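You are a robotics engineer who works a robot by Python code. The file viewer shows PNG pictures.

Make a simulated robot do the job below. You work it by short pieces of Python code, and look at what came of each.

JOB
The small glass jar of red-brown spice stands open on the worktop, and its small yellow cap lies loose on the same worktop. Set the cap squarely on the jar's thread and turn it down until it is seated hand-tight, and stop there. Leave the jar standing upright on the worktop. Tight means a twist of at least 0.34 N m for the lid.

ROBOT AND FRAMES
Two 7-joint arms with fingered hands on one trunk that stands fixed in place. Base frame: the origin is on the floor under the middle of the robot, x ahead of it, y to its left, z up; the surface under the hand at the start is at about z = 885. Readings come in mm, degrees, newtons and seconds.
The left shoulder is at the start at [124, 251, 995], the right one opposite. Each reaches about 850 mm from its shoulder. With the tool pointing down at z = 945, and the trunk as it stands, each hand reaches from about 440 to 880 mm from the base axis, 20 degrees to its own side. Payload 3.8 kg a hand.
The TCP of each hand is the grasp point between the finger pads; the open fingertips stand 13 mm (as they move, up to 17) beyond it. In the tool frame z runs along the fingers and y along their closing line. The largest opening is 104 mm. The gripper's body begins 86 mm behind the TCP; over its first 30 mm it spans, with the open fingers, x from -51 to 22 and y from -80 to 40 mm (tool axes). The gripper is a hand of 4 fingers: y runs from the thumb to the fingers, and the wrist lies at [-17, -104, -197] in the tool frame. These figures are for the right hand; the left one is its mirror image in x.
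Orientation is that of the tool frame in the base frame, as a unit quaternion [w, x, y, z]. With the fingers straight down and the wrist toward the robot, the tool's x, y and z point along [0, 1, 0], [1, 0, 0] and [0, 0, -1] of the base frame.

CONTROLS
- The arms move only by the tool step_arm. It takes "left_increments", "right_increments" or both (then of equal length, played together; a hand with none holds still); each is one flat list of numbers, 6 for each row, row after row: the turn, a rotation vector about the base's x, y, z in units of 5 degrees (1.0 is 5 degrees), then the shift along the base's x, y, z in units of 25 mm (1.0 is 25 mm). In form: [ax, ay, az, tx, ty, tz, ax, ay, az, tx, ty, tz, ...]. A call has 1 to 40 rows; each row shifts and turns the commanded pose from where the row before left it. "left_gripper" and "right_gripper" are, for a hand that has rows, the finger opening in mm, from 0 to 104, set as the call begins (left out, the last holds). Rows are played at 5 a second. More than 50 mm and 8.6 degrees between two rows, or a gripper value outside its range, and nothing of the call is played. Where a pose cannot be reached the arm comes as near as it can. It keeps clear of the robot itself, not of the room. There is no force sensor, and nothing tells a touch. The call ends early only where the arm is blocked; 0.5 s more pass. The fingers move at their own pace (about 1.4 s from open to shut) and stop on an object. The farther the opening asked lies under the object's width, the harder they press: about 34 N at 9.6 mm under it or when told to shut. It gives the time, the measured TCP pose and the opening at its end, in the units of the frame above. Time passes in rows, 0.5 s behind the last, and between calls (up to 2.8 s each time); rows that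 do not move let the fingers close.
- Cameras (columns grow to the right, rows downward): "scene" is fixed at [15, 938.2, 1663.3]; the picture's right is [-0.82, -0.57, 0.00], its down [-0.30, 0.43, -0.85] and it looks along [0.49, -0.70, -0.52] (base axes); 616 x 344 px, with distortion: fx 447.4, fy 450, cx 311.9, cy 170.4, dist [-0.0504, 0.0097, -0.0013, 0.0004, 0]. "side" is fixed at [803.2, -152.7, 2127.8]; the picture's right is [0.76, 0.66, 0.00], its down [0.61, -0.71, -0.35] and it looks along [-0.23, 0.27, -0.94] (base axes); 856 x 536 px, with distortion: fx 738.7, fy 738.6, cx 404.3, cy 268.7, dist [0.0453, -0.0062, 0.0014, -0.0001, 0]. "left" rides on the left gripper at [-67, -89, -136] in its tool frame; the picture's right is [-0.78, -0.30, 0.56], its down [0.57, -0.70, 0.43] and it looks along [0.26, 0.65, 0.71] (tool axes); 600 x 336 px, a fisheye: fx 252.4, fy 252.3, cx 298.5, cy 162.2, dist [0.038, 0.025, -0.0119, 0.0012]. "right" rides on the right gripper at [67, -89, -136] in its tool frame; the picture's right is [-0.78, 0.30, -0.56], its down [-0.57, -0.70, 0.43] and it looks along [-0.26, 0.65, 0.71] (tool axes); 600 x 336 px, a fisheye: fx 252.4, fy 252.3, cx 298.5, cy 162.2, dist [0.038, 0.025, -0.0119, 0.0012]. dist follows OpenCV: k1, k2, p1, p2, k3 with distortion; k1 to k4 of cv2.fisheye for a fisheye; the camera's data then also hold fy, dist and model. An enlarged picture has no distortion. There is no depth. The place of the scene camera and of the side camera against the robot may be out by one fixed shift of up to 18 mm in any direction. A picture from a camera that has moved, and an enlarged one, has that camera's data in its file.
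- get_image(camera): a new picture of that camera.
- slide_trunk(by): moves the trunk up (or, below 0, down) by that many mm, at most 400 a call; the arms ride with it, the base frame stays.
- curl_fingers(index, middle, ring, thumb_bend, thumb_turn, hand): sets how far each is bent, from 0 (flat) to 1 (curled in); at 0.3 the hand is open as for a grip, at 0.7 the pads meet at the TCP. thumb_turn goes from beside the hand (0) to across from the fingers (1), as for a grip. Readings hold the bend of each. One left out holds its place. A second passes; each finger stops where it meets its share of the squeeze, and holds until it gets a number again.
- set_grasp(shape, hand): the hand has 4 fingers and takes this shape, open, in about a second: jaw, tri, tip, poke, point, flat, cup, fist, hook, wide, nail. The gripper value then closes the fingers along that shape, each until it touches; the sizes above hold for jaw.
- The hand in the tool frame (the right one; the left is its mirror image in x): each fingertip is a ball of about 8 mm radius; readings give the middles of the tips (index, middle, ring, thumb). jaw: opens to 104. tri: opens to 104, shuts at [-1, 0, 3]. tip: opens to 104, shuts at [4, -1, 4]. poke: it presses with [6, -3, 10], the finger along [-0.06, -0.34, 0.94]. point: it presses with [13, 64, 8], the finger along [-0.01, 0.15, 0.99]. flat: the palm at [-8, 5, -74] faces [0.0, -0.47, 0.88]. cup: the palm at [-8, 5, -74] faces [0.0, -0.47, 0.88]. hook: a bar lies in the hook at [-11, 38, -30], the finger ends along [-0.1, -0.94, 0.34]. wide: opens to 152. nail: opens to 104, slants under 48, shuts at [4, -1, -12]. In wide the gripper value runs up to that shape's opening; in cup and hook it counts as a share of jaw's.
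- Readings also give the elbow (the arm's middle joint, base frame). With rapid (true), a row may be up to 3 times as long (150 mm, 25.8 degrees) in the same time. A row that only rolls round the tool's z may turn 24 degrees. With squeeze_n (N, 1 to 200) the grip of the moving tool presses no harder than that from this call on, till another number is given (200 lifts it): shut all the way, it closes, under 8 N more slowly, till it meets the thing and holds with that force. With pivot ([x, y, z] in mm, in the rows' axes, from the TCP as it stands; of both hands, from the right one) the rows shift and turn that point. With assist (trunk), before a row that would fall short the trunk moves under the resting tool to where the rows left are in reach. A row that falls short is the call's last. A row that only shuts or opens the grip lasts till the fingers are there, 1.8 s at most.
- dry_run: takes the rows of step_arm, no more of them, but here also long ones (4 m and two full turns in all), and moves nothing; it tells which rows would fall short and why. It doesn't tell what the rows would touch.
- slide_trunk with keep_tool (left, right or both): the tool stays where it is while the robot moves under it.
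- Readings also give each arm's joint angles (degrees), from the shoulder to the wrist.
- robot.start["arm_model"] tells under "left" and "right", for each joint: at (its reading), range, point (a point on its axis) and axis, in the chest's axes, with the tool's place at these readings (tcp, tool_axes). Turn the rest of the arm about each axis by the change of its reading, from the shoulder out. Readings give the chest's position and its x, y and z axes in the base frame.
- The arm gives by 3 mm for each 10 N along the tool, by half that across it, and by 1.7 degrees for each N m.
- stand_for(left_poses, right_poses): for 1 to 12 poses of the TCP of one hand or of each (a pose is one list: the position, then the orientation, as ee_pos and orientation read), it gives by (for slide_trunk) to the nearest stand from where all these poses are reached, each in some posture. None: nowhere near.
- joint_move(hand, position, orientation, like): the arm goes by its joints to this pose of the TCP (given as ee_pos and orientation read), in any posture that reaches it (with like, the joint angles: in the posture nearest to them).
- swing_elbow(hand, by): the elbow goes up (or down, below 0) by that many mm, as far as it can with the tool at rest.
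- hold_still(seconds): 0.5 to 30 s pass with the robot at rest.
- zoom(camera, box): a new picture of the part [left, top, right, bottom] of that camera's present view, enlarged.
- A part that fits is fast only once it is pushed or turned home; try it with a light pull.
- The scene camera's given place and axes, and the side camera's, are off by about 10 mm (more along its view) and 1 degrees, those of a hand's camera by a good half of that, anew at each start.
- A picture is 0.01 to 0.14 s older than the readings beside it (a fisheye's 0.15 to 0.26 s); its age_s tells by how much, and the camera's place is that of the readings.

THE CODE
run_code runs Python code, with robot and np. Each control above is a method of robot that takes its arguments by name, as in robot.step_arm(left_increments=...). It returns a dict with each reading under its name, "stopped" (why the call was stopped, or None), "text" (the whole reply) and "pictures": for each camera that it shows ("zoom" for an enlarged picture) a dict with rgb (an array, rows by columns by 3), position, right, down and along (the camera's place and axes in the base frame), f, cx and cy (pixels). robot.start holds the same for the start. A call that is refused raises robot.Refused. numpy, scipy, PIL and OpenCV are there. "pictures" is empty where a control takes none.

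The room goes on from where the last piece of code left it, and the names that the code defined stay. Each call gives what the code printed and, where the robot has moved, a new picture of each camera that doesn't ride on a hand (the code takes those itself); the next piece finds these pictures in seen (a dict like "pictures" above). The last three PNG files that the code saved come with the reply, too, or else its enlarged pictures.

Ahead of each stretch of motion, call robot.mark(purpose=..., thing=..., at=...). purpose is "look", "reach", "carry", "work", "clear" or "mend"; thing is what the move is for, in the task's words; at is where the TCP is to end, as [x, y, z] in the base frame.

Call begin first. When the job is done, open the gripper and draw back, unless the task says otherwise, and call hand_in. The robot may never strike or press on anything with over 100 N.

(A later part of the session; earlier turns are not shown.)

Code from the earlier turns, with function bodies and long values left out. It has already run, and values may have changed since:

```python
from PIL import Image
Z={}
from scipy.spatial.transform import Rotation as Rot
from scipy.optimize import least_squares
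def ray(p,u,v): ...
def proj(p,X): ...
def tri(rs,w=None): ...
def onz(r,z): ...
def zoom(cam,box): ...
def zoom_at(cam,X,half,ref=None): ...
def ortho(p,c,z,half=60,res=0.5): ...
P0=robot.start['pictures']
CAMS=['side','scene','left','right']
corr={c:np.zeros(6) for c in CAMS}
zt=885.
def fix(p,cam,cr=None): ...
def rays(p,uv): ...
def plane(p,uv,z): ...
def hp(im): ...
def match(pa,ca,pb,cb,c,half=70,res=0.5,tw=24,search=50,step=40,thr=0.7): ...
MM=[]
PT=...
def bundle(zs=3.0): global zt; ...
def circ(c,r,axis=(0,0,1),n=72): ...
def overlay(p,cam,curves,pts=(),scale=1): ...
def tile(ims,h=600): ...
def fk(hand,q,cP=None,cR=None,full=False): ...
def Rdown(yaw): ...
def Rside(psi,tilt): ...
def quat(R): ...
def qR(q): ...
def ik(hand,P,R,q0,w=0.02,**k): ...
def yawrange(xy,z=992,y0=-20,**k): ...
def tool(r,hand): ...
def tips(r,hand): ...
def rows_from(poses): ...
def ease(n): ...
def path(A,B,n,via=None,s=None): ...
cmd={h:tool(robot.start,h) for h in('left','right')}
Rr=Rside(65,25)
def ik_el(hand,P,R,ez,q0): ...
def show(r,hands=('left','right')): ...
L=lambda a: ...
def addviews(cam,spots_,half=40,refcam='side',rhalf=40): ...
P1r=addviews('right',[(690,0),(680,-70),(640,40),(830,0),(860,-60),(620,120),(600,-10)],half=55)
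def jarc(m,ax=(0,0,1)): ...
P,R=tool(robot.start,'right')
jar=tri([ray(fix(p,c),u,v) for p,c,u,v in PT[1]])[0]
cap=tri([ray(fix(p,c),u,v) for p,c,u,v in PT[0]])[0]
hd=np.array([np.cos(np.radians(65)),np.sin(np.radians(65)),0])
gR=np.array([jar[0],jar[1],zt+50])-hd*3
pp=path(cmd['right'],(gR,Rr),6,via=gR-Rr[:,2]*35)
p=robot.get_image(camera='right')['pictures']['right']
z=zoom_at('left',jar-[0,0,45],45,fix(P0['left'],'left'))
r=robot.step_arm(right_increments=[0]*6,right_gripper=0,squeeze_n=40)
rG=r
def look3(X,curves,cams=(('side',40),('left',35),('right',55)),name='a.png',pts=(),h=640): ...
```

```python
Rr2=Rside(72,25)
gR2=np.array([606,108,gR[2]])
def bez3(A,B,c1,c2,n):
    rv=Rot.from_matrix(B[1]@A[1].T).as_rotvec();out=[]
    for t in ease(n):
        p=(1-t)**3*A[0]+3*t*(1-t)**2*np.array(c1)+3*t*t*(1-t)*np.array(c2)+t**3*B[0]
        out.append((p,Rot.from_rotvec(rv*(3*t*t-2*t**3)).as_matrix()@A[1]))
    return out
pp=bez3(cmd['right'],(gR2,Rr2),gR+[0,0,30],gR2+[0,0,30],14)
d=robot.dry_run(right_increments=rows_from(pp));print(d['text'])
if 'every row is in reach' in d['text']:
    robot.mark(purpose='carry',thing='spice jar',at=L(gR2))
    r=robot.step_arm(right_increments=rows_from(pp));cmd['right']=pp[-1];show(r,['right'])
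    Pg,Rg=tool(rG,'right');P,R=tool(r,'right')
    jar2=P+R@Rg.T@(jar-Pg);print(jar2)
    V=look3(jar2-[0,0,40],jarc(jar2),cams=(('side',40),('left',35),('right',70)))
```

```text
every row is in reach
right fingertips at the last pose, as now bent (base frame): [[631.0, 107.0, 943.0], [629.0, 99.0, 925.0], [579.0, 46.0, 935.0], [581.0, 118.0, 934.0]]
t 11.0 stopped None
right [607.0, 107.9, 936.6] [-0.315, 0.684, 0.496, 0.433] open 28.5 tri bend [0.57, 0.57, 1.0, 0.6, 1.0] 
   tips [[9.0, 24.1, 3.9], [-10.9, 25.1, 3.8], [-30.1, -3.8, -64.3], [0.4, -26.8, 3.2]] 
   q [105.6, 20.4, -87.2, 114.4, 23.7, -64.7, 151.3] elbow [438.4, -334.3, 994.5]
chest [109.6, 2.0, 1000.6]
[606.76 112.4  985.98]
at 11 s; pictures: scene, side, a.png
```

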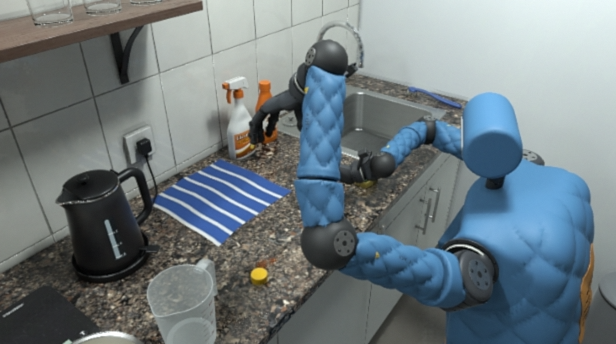

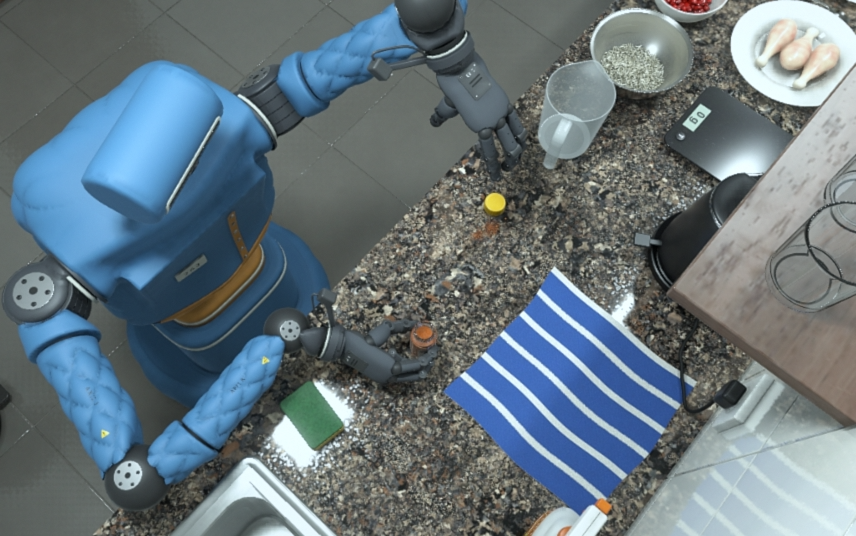

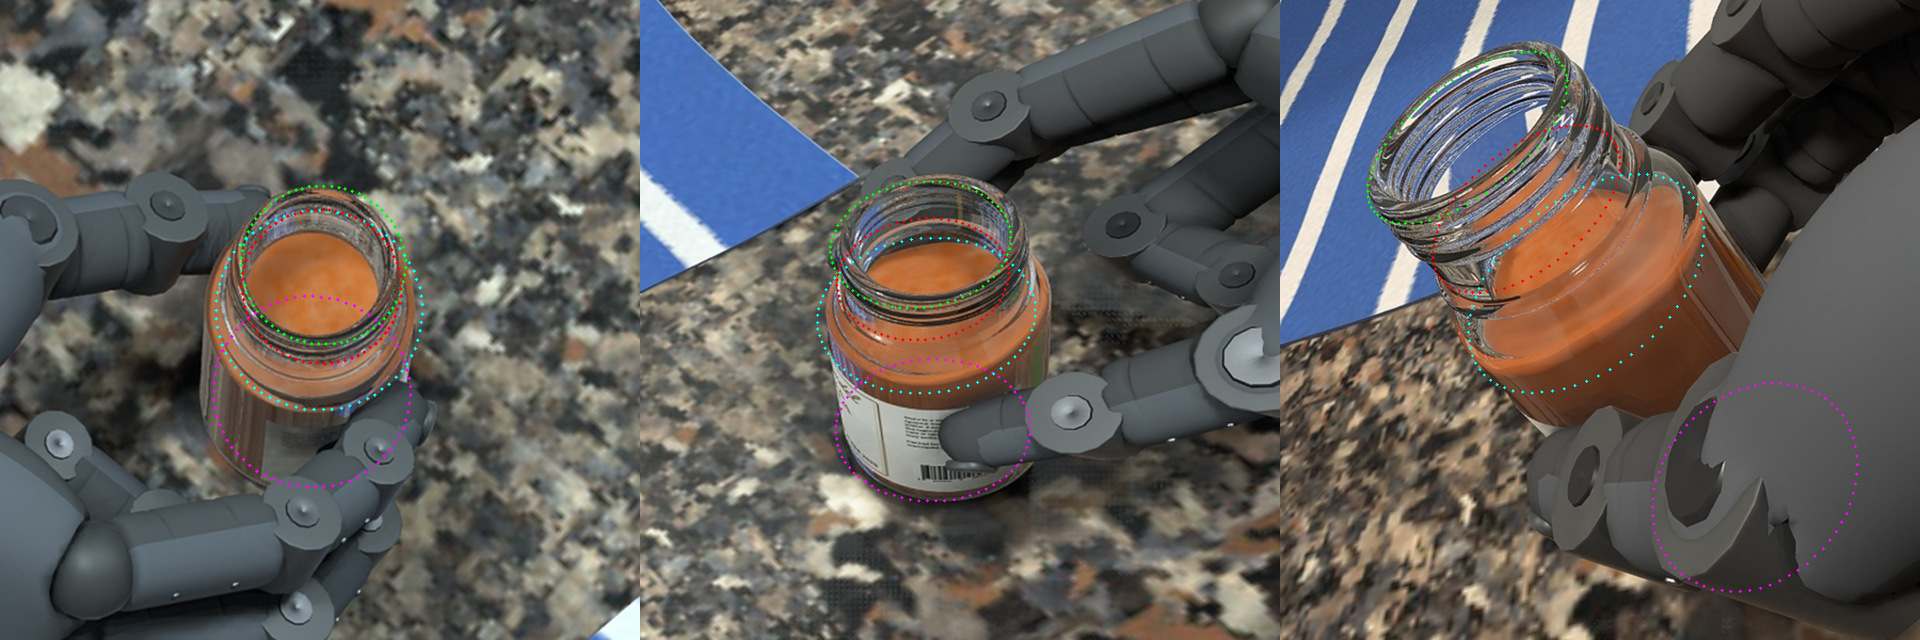

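```python
gL=np.array([cap[0]-1,cap[1]-1,zt+14.5])
preL=(gL+[0,0,50],Rdown(0))
pp=path(cmd['left'],preL,11,via=preL[0]+[0,-10,110])
d=robot.dry_run(left_increments=rows_from(pp));print(d['text'])
if 'every row is in reach' in d['text']:
    robot.mark(purpose='reach',thing='yellow cap',at=L(gL))
    robot.set_grasp(shape='tri',hand='left')
    r=robot.step_arm(left_increments=rows_from(pp),left_gripper=60);cmd['left']=pp[-1];show(r)
    def capc(t,ax=(0,0,1)):
        a=np.array(ax,float);a/=np.linalg.norm(a)
        return [circ(t-a*1.5,18.7,a),circ(t-a*17.5,18.8,a)]
    p=robot.get_image(camera='left')['pictures']['left']
    Image.fromarray(overlay(p,'left',capc(cap),tips(r,'left'),2)).save('b.png')
    V=look3(cap-[0,0,8],capc(cap),cams=(('side',40),('scene',35),('left',45)),pts=tips(r,'left'))
```

```text
every row is in reach
left fingertips at the last pose, as now bent (base frame): [[585.0, 386.0, 949.0], [586.0, 409.0, 948.0], [586.0, 433.0, 952.0], [466.0, 398.0, 951.0]]
t 14.6 stopped None
left [526.7, 400.2, 951.4] [0.0, 0.707, 0.707, -0.001] open 60.4 tri bend [0.47, 0.47, 0.95, 0.46, 0.99] 
   tips [[-9.8, 36.4, 3.7], [11.3, 38.3, 3.5], [29.9, -7.1, -54.3], [-0.6, -39.3, 3.3]] 
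   q [125.0, 82.0, -79.8, 118.0, 84.0, -84.1, 36.1] elbow [193.9, 563.0, 1024.2]
right [606.7, 107.9, 936.7] [-0.315, 0.684, 0.496, 0.433] open 28.5 tri bend [0.57, 0.57, 1.0, 0.6, 1.0] 
   tips [[9.0, 24.1, 3.9], [-10.9, 25.1, 3.8], [-30.1, -3.8, -64.3], [0.4, -26.8, 3.2]] 
   q [106.2, 20.5, -87.5, 114.6, 24.0, -64.7, 151.7] elbow [434.9, -335.9, 996.3]
chest [109.7, 0.9, 997.9]
at 15 s; pictures: scene, side, b.png, a.png
```

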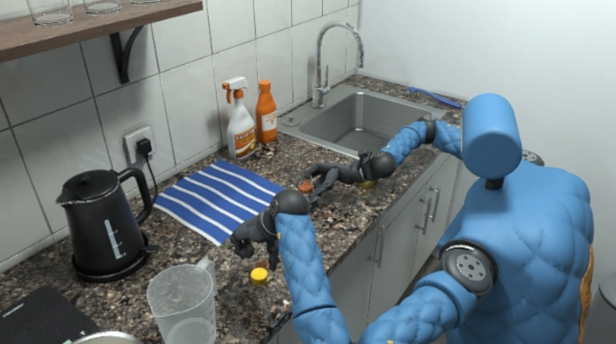

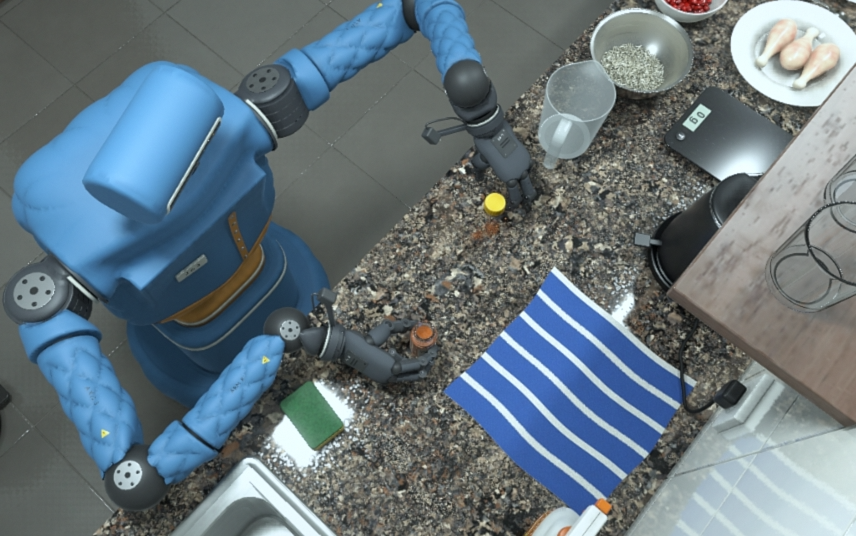

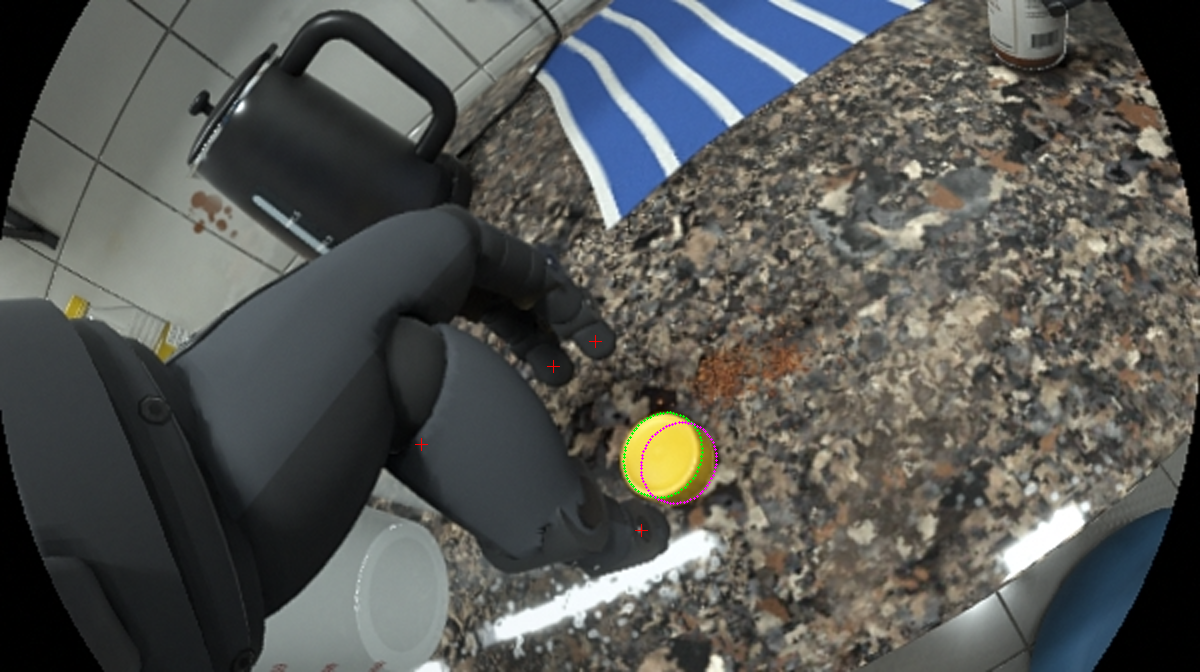

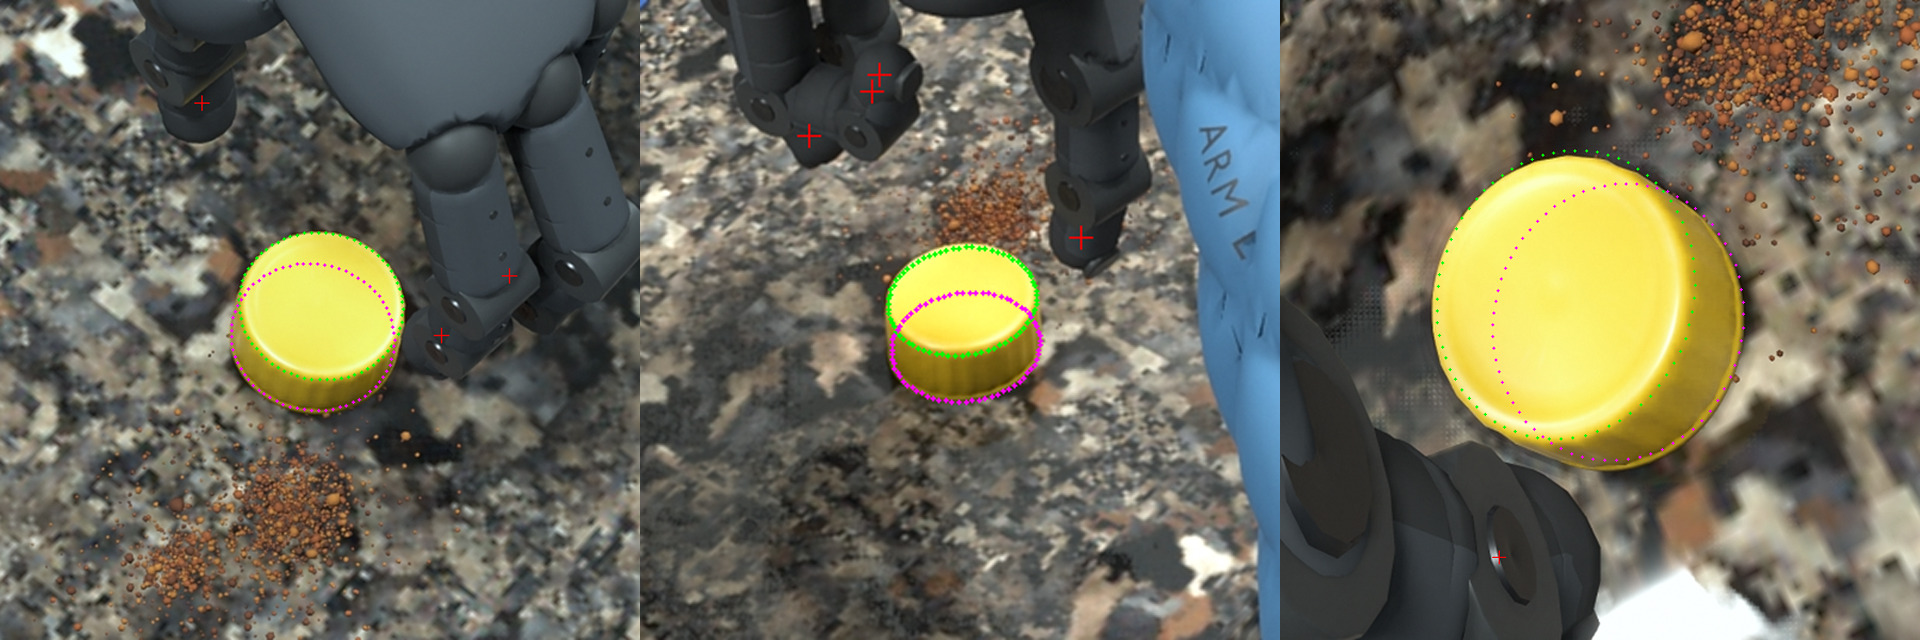

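```python
P2l=addviews('left',[(540,330),(600,300),(620,400),(500,250),(590,200),(520,170),(470,330)],half=65)
P2r=addviews('right',[(620,220),(570,200),(640,300),(720,0),(760,20),(570,300),(700,30)],half=60)
bundle(4)
cap=tri([ray(fix(p,c),u,v) for p,c,u,v in PT[0]])[0]
def camtool(p,cam):
    # tool pose from the nominal camera pose of a hand camera picture
    P0_,R0_=tool(robot.start,cam);q=P0[cam]
    C0=np.stack([q['right'],q['down'],q['along']],1);C=np.stack([p['right'],p['down'],p['along']],1)
    R=C@C0.T@R0_;U,_,Vt=np.linalg.svd(R);R=U@Vt
    return np.array(p['position'])-R@R0_.T@(q['position']-P0_),R
print(camtool(P2l,'left'),cmd['left'][0])
V2=V
Image.fromarray(tile([overlay(V['left'],'left',capc(cap)),overlay(zoom_at('left',jar2-[0,0,80],35,fix(P2l,'left')),'left',jarc(jar2))],700)).save('a.png')
```

```text
(540, 330) 23; (600, 300) 29; (620, 400) 18; (500, 250) 25; (590, 200) 27; (520, 170) 24; (470, 330) 21; (620, 220) 24; (570, 200) 17; (640, 300) 24; (720, 0) 4; (760, 20) 3; (570, 300) 19; (700, 30) 0; 
rms 0.4134052105918181 zt 886.1375240001768 0.3838879189032877
side [  0.59   0.27  -0.53 -12.25  12.77   9.35] [0.08 0.08 0.03 1.77 2.08 0.55]
scene [-0.7   0.27 -0.72 -4.36 11.5   1.94] [0.11 0.13 0.09 2.92 2.53 1.68]
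left [-0.34  0.14 -0.48 -5.93 -5.8  -1.73] [0.02 0.02 0.02 0.35 0.71 0.91]
right [-0.25  0.13  0.54  1.81 -1.1   3.05] [0.03 0.02 0.02 0.37 0.56 0.99]
(array([532.25, 400.98, 903.75]), [np.float64(0.102989001819613), np.float64(0.15808847712053362), np.float64(0.1939712130796594)])
(array([767.96,  -8.85, 985.61]), [np.float64(0.484956971569253), np.float64(0.7496428923781856), np.float64(0.6543058586980663), np.float64(0.6547587337834984), np.float64(0.6653969938732848)])
(array([526.81, 399.86, 950.06]), array([[ 0.,  1., -0.],
       [ 1., -0., -0.],
       [-0., -0., -1.]])) [527.39 398.22 950.93]
at 15 s; pictures: a.png
```

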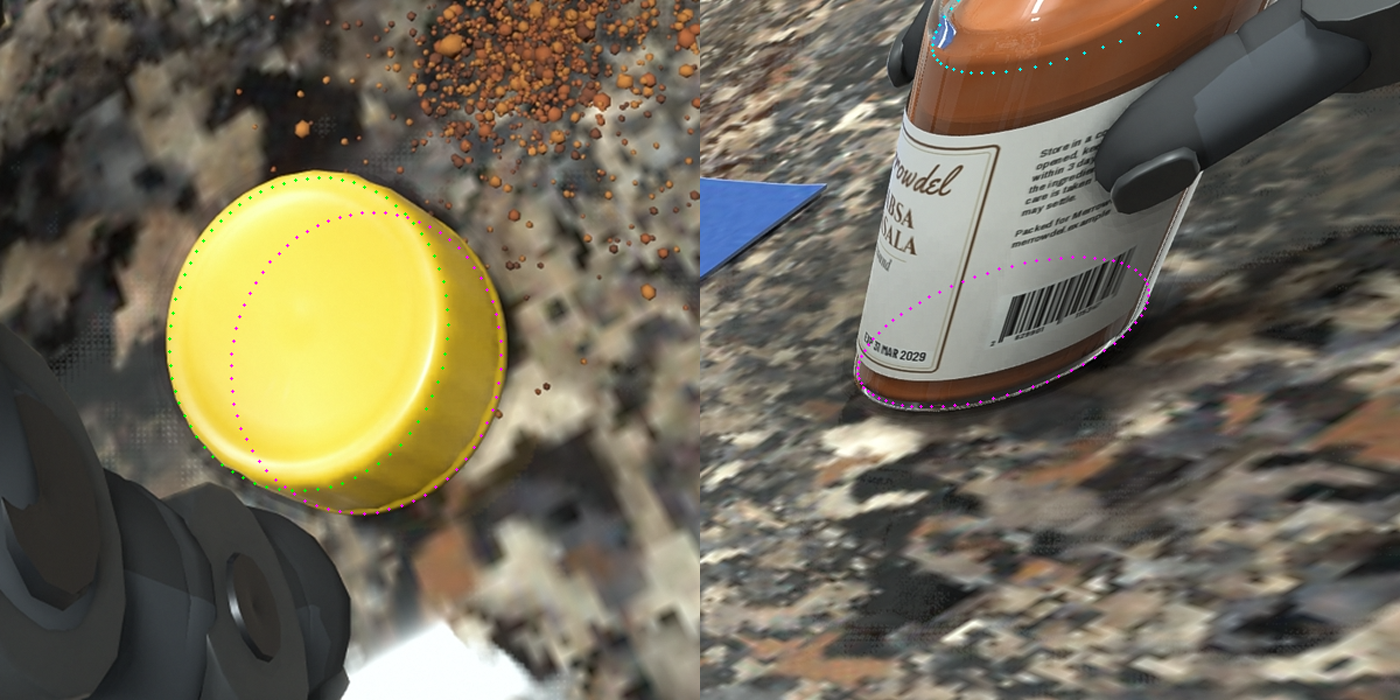

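```python
PL,RL=camtool(P2l,'left');tl=PL+np.array(r['left_fingertips'])@RL.T
FT={}
FT['left']=zoom('left',[250,150,360,290]);FT['side']=V2['side'];FT['scene']=V2['scene']
def balls(p,cam,T,rad=8):
    o=fix(p,cam)['position'];return [circ(t,rad,t-o,36) for t in T]
for k in FT:
    Image.fromarray(overlay(FT[k],k,balls(FT[k],k,tl[[0,1,3]]),tl[[0,1,3]],2 if k!='scene' else 2.5)).save('ft_'+k+'.png');print(k,FT[k]['rgb'].shape)
```

```text
left (600, 600, 3)
side (537, 856, 3)
scene (346, 616, 3)
at 15 s; pictures: ft_left.png, ft_side.png, ft_scene.png
```

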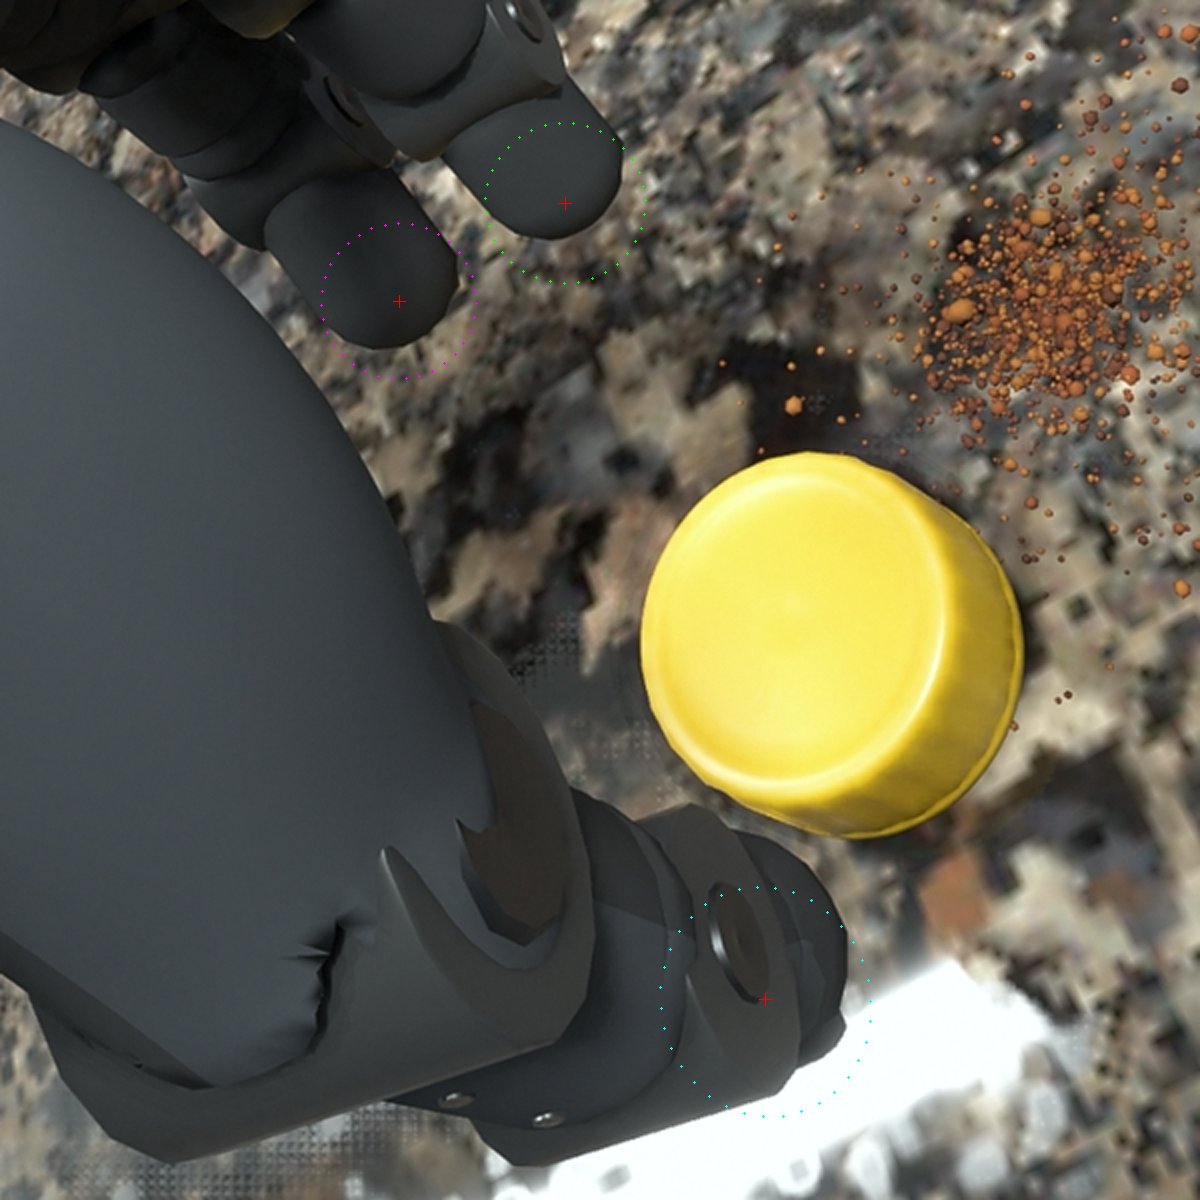

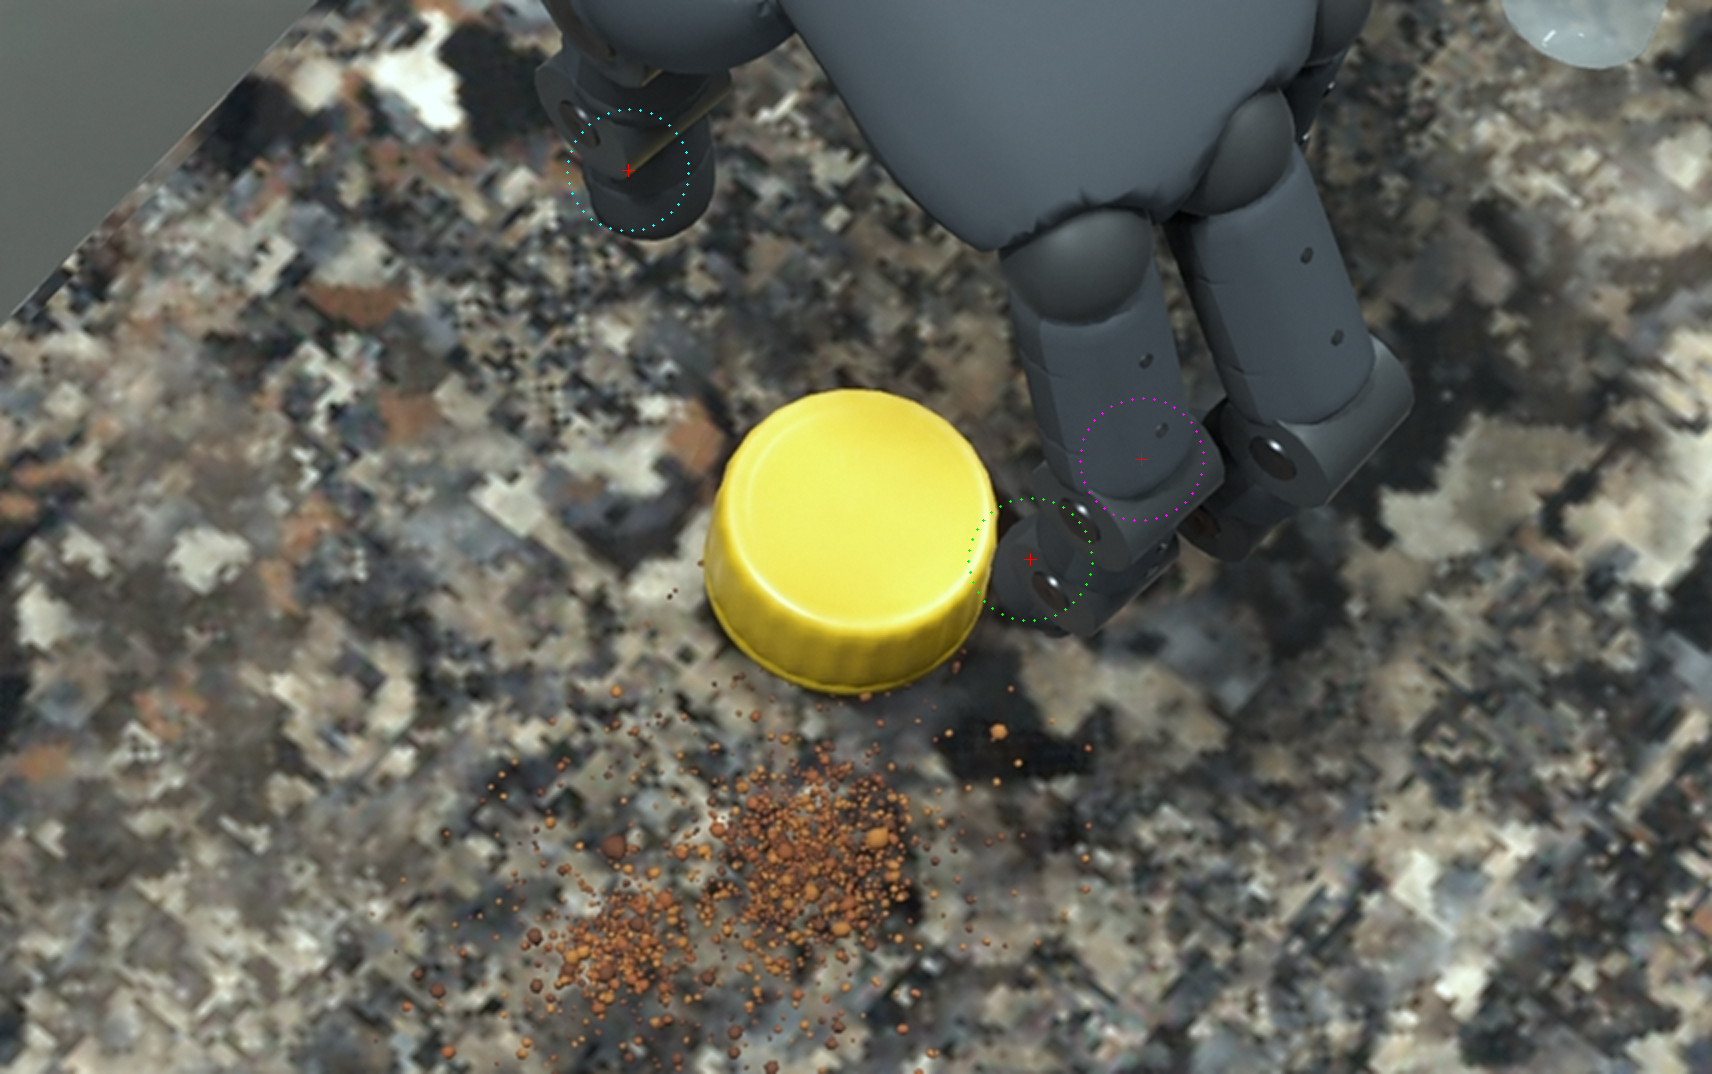

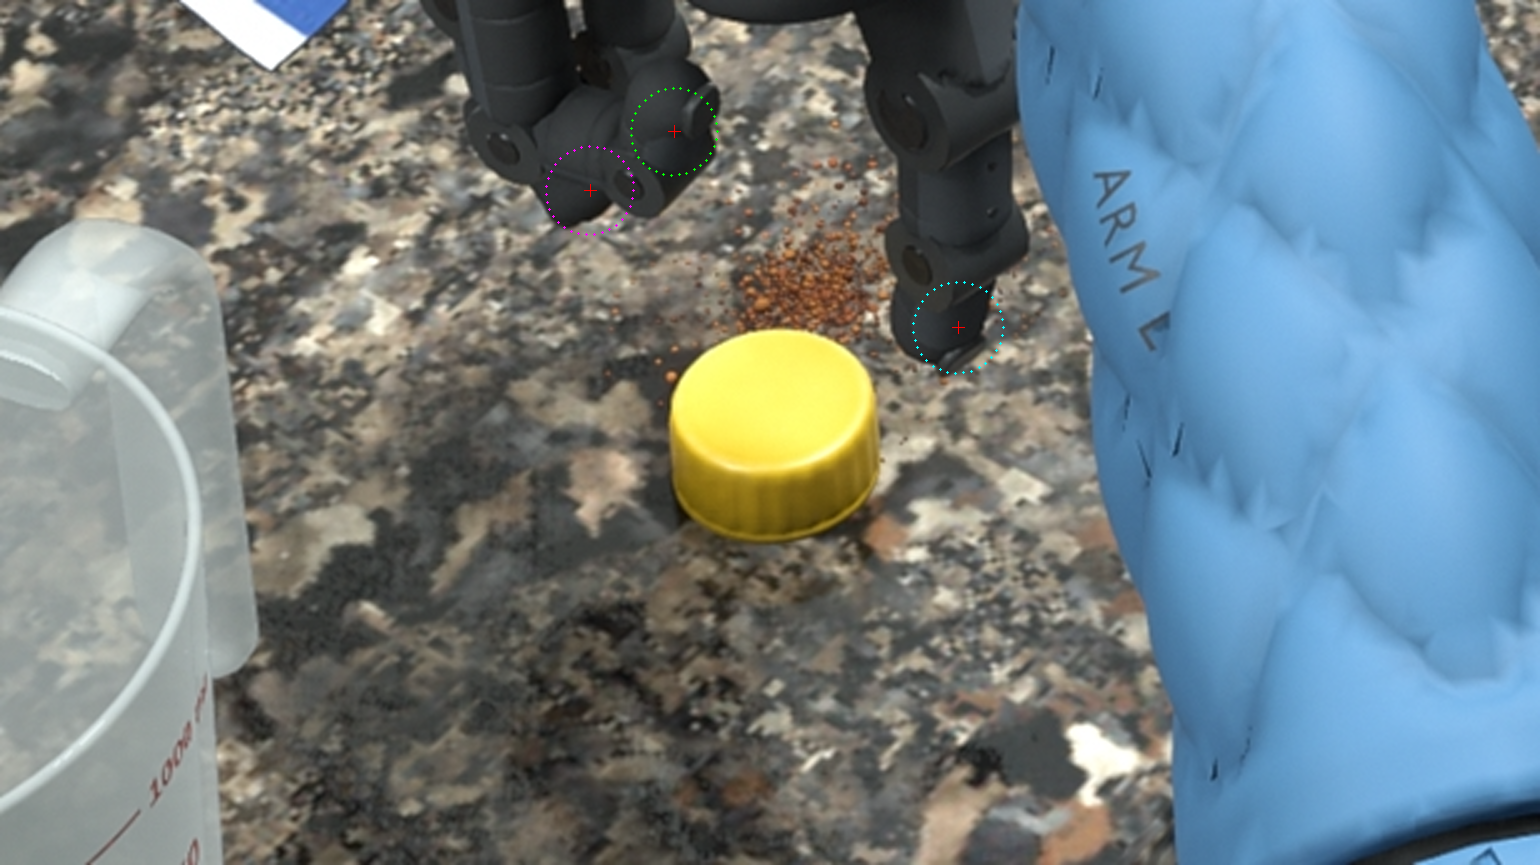

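```python
KP=[(FT['left'],'left',548/2,163/2,tl[0]),(FT['left'],'left',383/2,272/2,tl[1]),(FT['left'],'left',745/2,940/2,tl[3]),
    (FT['side'],'side',650/2,177/2,tl[3]),(FT['side'],'side',1050/2,565/2,tl[0]),
    (FT['scene'],'scene',937/2.5,320/2.5,tl[3]),(FT['scene'],'scene',575/2.5,182/2.5,tl[1])]
stopc={}
def skey(p,cam): return (cam,)+tuple(np.round(np.array(p['position'])/3).astype(int)) if cam in('left','right') else None
def findkey(p,cam,keys):
    if cam not in('left','right'): return None
    for k in keys:
        if k[0]==cam and np.linalg.norm(np.array(k[1:])-p['position'])<1.0: return k
    return None
def bundle(zs=4.0):
    global zt
    keys=[]
    pics=[(m[0],m[1]) for m in MM]+[(m[2],m[3]) for m in MM]+[(o[0],o[1]) for obs in PT for o in obs]
    for p,c in pics:
        if c in('left','right') and findkey(p,c,keys) is None: keys.append((c,)+tuple(p['position']))
    kid={id(p):(keys.index(findkey(p,c,keys)) if findkey(p,c,keys) else None) for p,c in pics+[(k[0],k[1]) for k in KP]}
    def res(x):
        cr={c:x[6*i:6*i+6] for i,c in enumerate(CAMS)};z=x[24];r=[];st=x[25:].reshape(-1,6)
        F=lambda p,c,own=True:fix(p,c,cr[c]+(st[kid[id(p)]] if kid[id(p)] is not None and own else 0))
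        for pa,ca,pb,cb,m in MM:
            e=(plane(F(pa,ca),m[:,:2],z)-plane(F(pb,cb),m[:,2:],z))[:,:2]
            r.append(e.ravel()/0.4/np.sqrt(max(1,len(m)/6)))
        for obs in PT:
            rs=[ray(F(p,c),u,v) for p,c,u,v in obs];X,_=tri(rs)
            for o,d in rs: r.append(np.cross(X-o,d)/0.7)
        for p,c,u,v,X in KP:
            o,d=ray(F(p,c,False),u,v);r.append(np.cross(X-o,d)/0.8)
        pr=[cr[c]/(np.array([.7,.7,.7,12,12,16]) if c in('side','scene') else np.array([.35,.35,.35,3.5,3.5,4.5])) for c in CAMS]
        r=np.concatenate(r); r=np.sign(r)*np.sqrt(2*4*(np.sqrt(1+r**2/4)-1))
        return np.r_[r,np.concatenate(pr),(z-885)/zs,(st/[.1,.1,.1,.5,.5,.5]).ravel()]
    x0=np.r_[np.concatenate([corr[c] for c in CAMS]),zt,np.zeros(6*len(keys))]
    s=least_squares(res,x0)
    for i,c in enumerate(CAMS): corr[c]=s.x[6*i:6*i+6]
    zt=s.x[24]; sd=np.sqrt(np.diag(np.linalg.inv(s.jac.T@s.jac)))
    print('\nrms',np.sqrt(np.mean(s.fun**2)),'zt',zt,sd[24])
    for i,c in enumerate(CAMS): print(c,corr[c],sd[6*i:6*i+6])
    stopc.clear()
    for k,v in zip(keys,s.x[25:].reshape(-1,6)): stopc[k]=v;print(k[0],np.array(k[1:]),v)
    for obs in PT: print(tri([ray(fix(p,c),u,v) for p,c,u,v in obs])[0])
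    print([round(float(np.linalg.norm(np.cross(X-ray(fix(p,c),u,v)[0],ray(fix(p,c),u,v)[1]))),1) for p,c,u,v,X in KP])
bundle()
```

```text
rms 0.3218136469175598 zt 885.3376182186126 0.567181083689623
side [ 0.44 -0.21 -0.57 -4.15  8.58  5.76] [0.09 0.09 0.08 2.17 2.15 1.89]
scene [-0.69 -0.01 -0.69  4.19 12.56  0.7 ] [0.11 0.14 0.1  2.72 2.43 2.17]
left [-0.19  0.19 -0.71 -4.53 -2.04 -3.12] [0.09 0.09 0.09 0.45 0.47 0.64]
right [-0.24  0.2   0.31  2.02  0.13  1.07] [0.08 0.09 0.08 0.7  0.58 0.75]
left [ 426.4  237.1 1343.5] [-0.01 -0.02 -0.02 -0.08  0.22  0.25]
right [ 497.4  -49.  1251. ] [-0.05 -0.    0.02 -0.06 -0.05 -0.11]
right [ 614.7 -119.6 1100.8] [ 0.09 -0.01 -0.08  0.17 -0.35  0.12]
left [ 439.4  332.7 1087.3] [ 0.03  0.05 -0.05  0.11 -0.52 -0.22]
right [ 492.8   44.9 1056. ] [-0.06  0.02  0.09 -0.08  0.4   0.  ]
[529.08 399.99 902.87]
[766.39  -9.21 985.19]
[0.6, 0.5, 0.8, 0.3, 0.4, 0.3, 0.6]
at 15 s; pictures: none, as the robot has not moved
```

```python
cap=tri([ray(fix(p,c),u,v) for p,c,u,v in PT[0]])[0]
gL=np.array([cap[0]-1,cap[1]-1,zt+14.3]);offL=np.array([-0.6,1.7,0.0])
pp=path(cmd['left'],(gL-offL,Rdown(0)),5)
robot.mark(purpose='reach',thing='yellow cap',at=L(gL))
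r=robot.step_arm(left_increments=rows_from(pp),left_gripper=54);cmd['left']=pp[-1];show(r,['left'])
e=np.array(r['left_ee_pos'])-gL;print('err',e)
if np.abs(e).max()<1.6:
    r=robot.step_arm(left_increments=[0]*6,left_gripper=0,squeeze_n=34);show(r,['left']);rC=r
print(tips(r,'left')-[cap[0],cap[1],zt])
V=look3(cap-[0,0,8],capc(cap),cams=(('side',30),('scene',28),('left',55)),pts=tips(r,'left')[[0,1,3]])
```

```text
t 16.8 stopped None
left [526.1, 398.1, 901.3] [0.0, 0.707, 0.707, -0.001] open 54.4 tri bend [0.49, 0.49, 0.95, 0.48, 1.0] 
   tips [[-10.5, 34.8, 3.6], [11.3, 34.6, 4.4], [29.9, -7.1, -54.3], [-0.2, -35.1, 2.7]] 
   q [119.0, 85.1, -82.3, 122.2, 79.2, -77.1, 38.3] elbow [180.5, 571.3, 1012.1]
chest [109.7, 0.8, 997.9]
err [-1.98 -0.89  1.66]
[[ 31.82 -12.4   12.33]
 [ 31.62   9.4   11.5 ]
 [-10.    28.09  70.23]
 [-38.08  -2.09  13.31]]
at 17 s; pictures: scene, side, a.png
```

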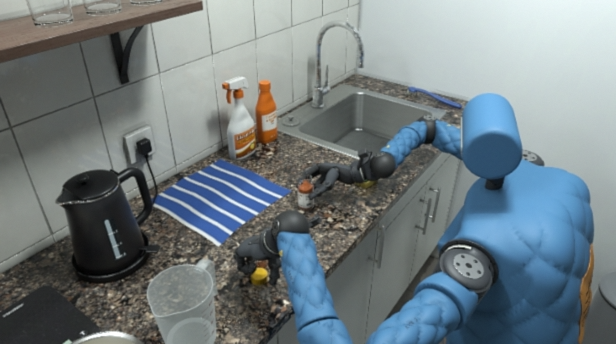

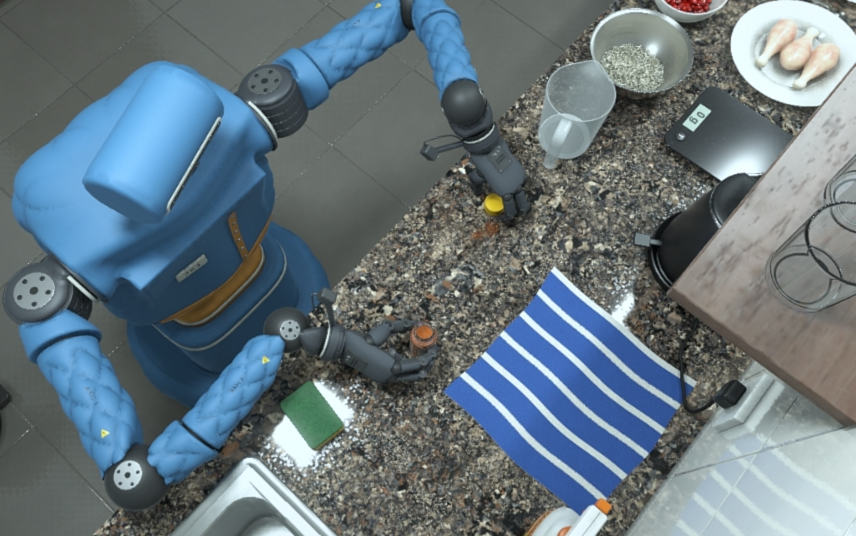

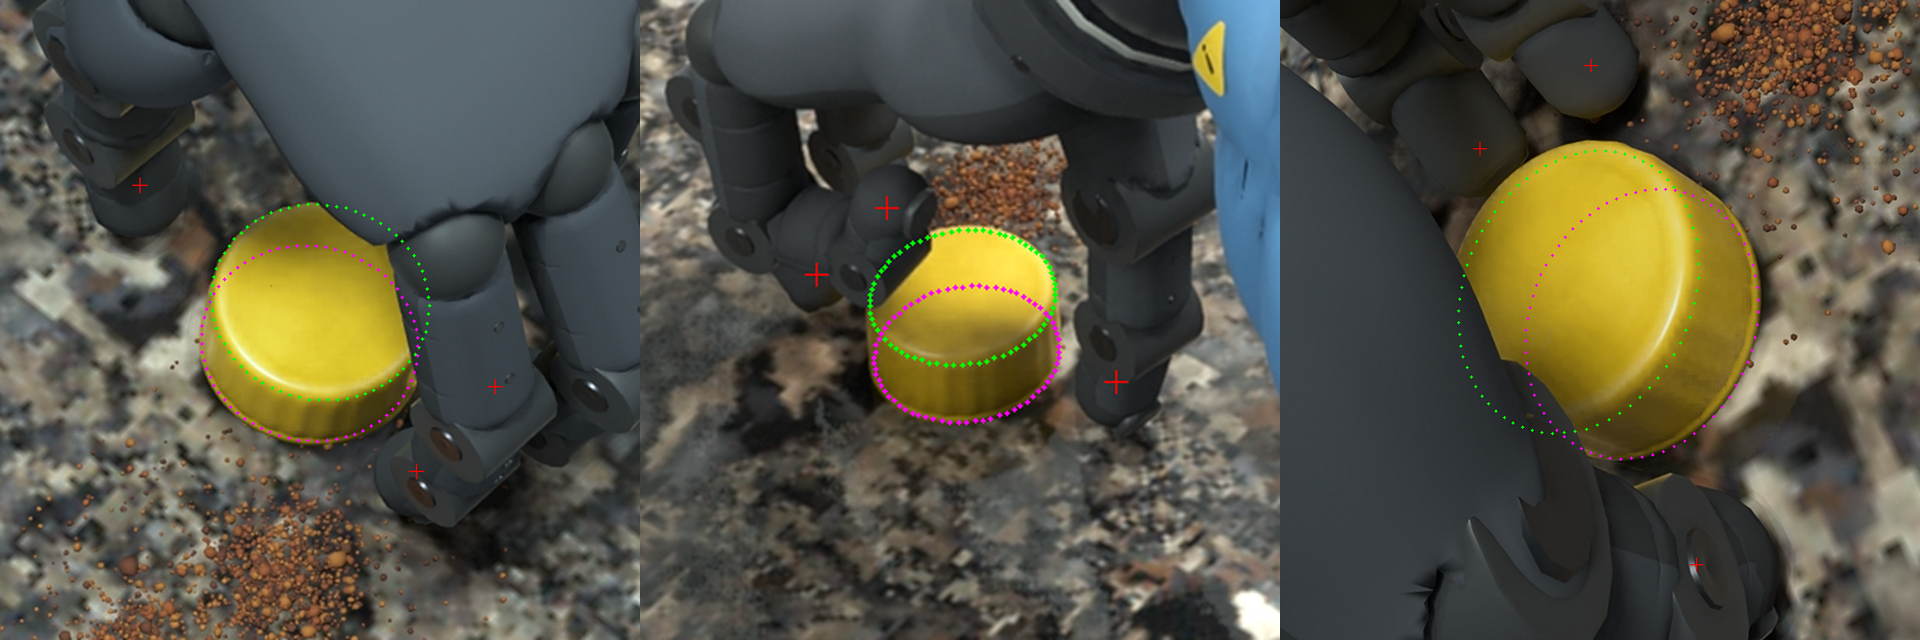

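```python
def now(hand): return camtool(robot.get_image(camera=hand)['pictures'][hand],hand)
P,R=now('left');print('settled',P,'want',gL)
tgt=(cmd['left'][0]+(gL-P),Rdown(0))
r=robot.step_arm(left_increments=rows_from([cmd['left'],tgt])+[0]*6*6,left_gripper=0,squeeze_n=34);cmd['left']=tgt
show(r,['left']);rC=r
print(now('left')[0]);print(tips(r,'left')-[cap[0],cap[1],zt])
V=look3(cap-[0,0,8],capc(cap),cams=(('side',30),('scene',28),('left',55)),pts=tips(r,'left')[[0,1,3]])
```

```text
settled [526.45 397.72 901.56] want [528.08 398.99 899.64]
t 18.7 stopped None
left [530.0, 399.1, 899.4] [0.0, 0.707, 0.707, -0.001] open 26.1 tri bend [0.59, 0.59, 0.98, 0.6, 1.0] 
   tips [[-8.5, 23.1, 4.4], [11.0, 21.7, 4.0], [30.4, -7.1, -59.2], [1.1, -22.6, 2.9]] 
   q [118.6, 85.1, -82.4, 121.9, 79.0, -76.6, 38.0] elbow [179.9, 569.3, 1010.9]
chest [109.7, 0.9, 997.9]
[528.41 399.45 899.2 ]
[[ 24.02  -9.4    9.64]
 [ 22.62  10.1   10.02]
 [ -6.09  29.59  73.23]
 [-21.68   0.21  11.19]]
at 19 s; pictures: scene, side, a.png
```

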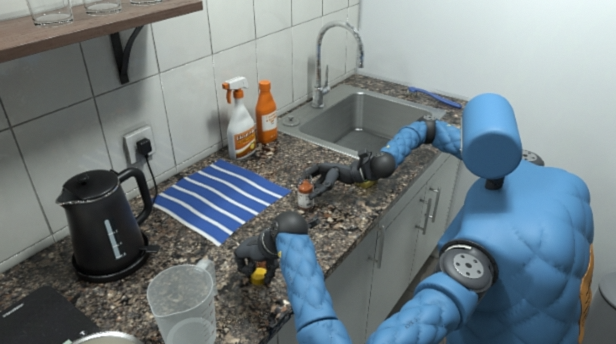

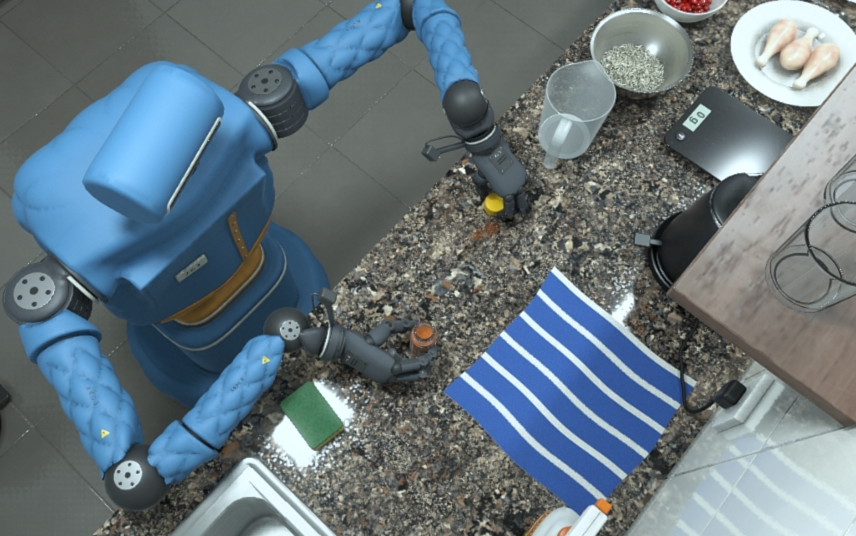

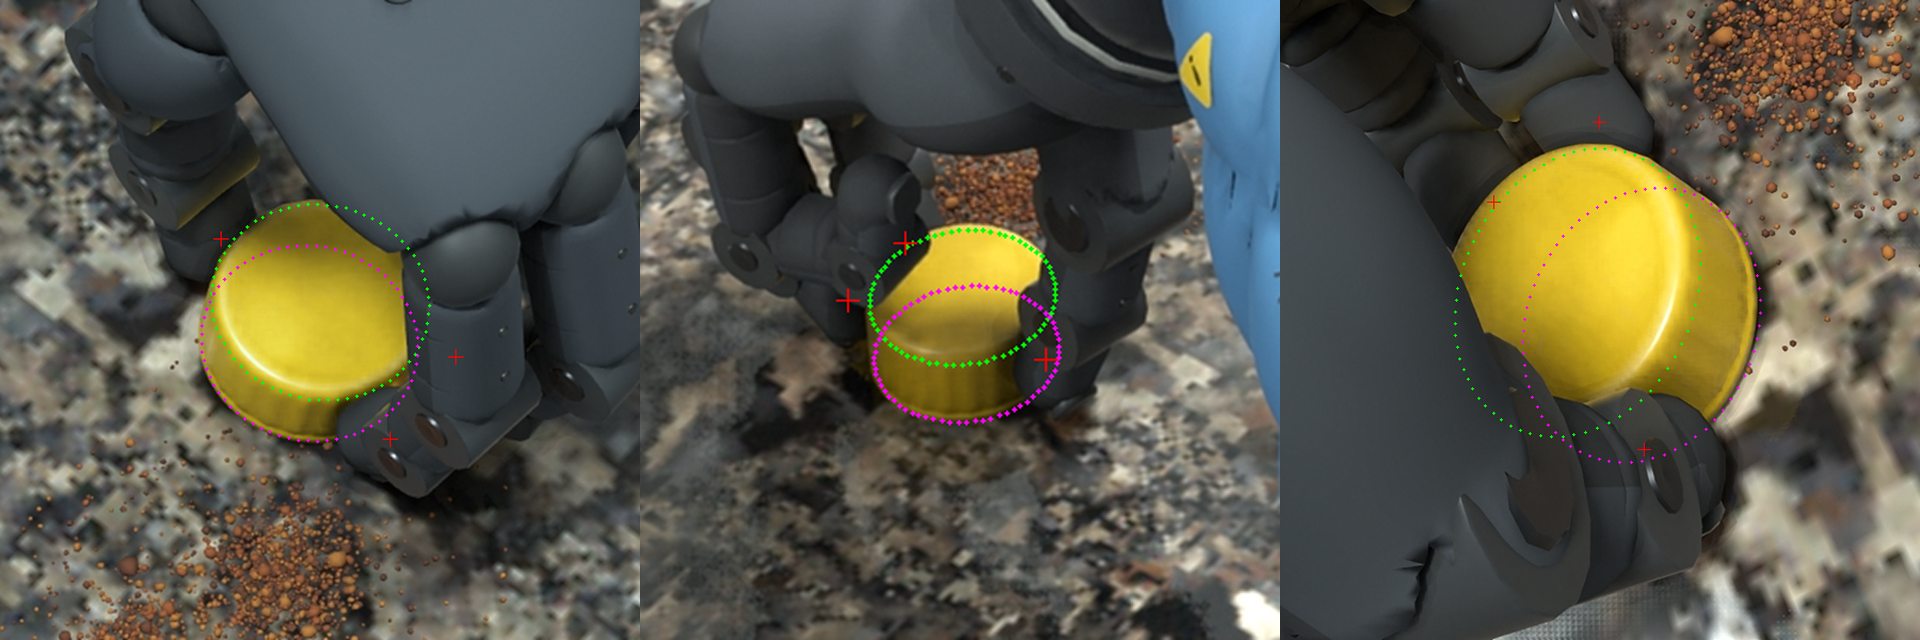

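```python
VC=V
jar2=np.array([606.5,110.5,985.0])
JV={}
for cam,half in (('side',22),('scene',20),('right',55)):
    p=robot.get_image(camera=cam)['pictures'][cam]
    JV[cam]=zoom_at(cam,jar2-[0,0,40 if cam!='right' else 15],half,fix(p,cam))
    Image.fromarray(overlay(JV[cam],cam,jarc(jar2),[jar2],{'side':2,'scene':2.5,'right':1.8}[cam])).save('j_'+cam+'.png')
def carry_rows(Y,n=16,h=22):
    B=(np.array([jar2[0],jar2[1],jar2[2]+14+h]),Rdown(Y))
    A=cmd['left']
    return bez3(A,B,A[0]+[0,0,130],B[0]+[-10,70,50],n)
for Y in (80,100,115):
    pp=carry_rows(Y,n=12)
    tw=[(np.array([jar2[0],jar2[1],jar2[2]+2]),Rdown(y)) for y in np.arange(Y,-175,-15)]
    d=robot.dry_run(left_increments=rows_from(pp+tw));print(Y,len(pp)-1,d['text'][:700])
```

```text
80 12 left hand would fall short: row 29 (row 29: joint 5, 6 at its end (1 is at the shoulder); short by 1.0 mm and 16.0 degrees; no clear posture reaches the last pose from here; it does with the tool turned by [10.0, -28.0, 0.0] degrees about the base axes; with assist the robot looks for a place from which the rows are in reach)
left fingertips at the last pose, as now bent (base frame): [[581.0, 111.0, 984.0], [588.0, 93.0, 984.0], [622.0, 85.0, 1047.0], [627.0, 118.0, 985.0]]
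100 12 left hand would fall short: row 30, 31 (row 30: joint 5, 6 at its end (1 is at the shoulder); short by 1.0 mm and 10.0 degrees; no clear posture reaches the last pose from here; it does with the tool turned by [5.0, -30.0, 0.0] degrees about the base axes; with assist the robot looks for a place from which the rows are in reach)
left fingertips at the last pose, as now bent (base frame): [[581.0, 116.0, 984.0], [586.0, 96.0, 984.0], [617.0, 83.0, 1047.0], [628.0, 114.0, 985.0]]
115 12 left hand would fall short: row 10, 11, 12, 13, 31, 32 (row 10: joint 3, 6 at its end (1 is at the shoulder); short by 9.0 mm and 3.0 degrees; no clear posture reaches the last pose from here; it does with the tool turned by [5.0, -30.0, 0.0] degrees about the base axes; with assist the robot looks for a place from which the rows are in reach)
left fingertips at the last pose, as now bent (base frame): [[581.0, 116.0, 984.0], [586.0, 96.0, 984.0], [617.0, 83.0, 1047.0], [628.0, 114.0, 985.0]]
at 19 s; pictures: scene, side, j_side.png, j_scene.png, j_right.png
```

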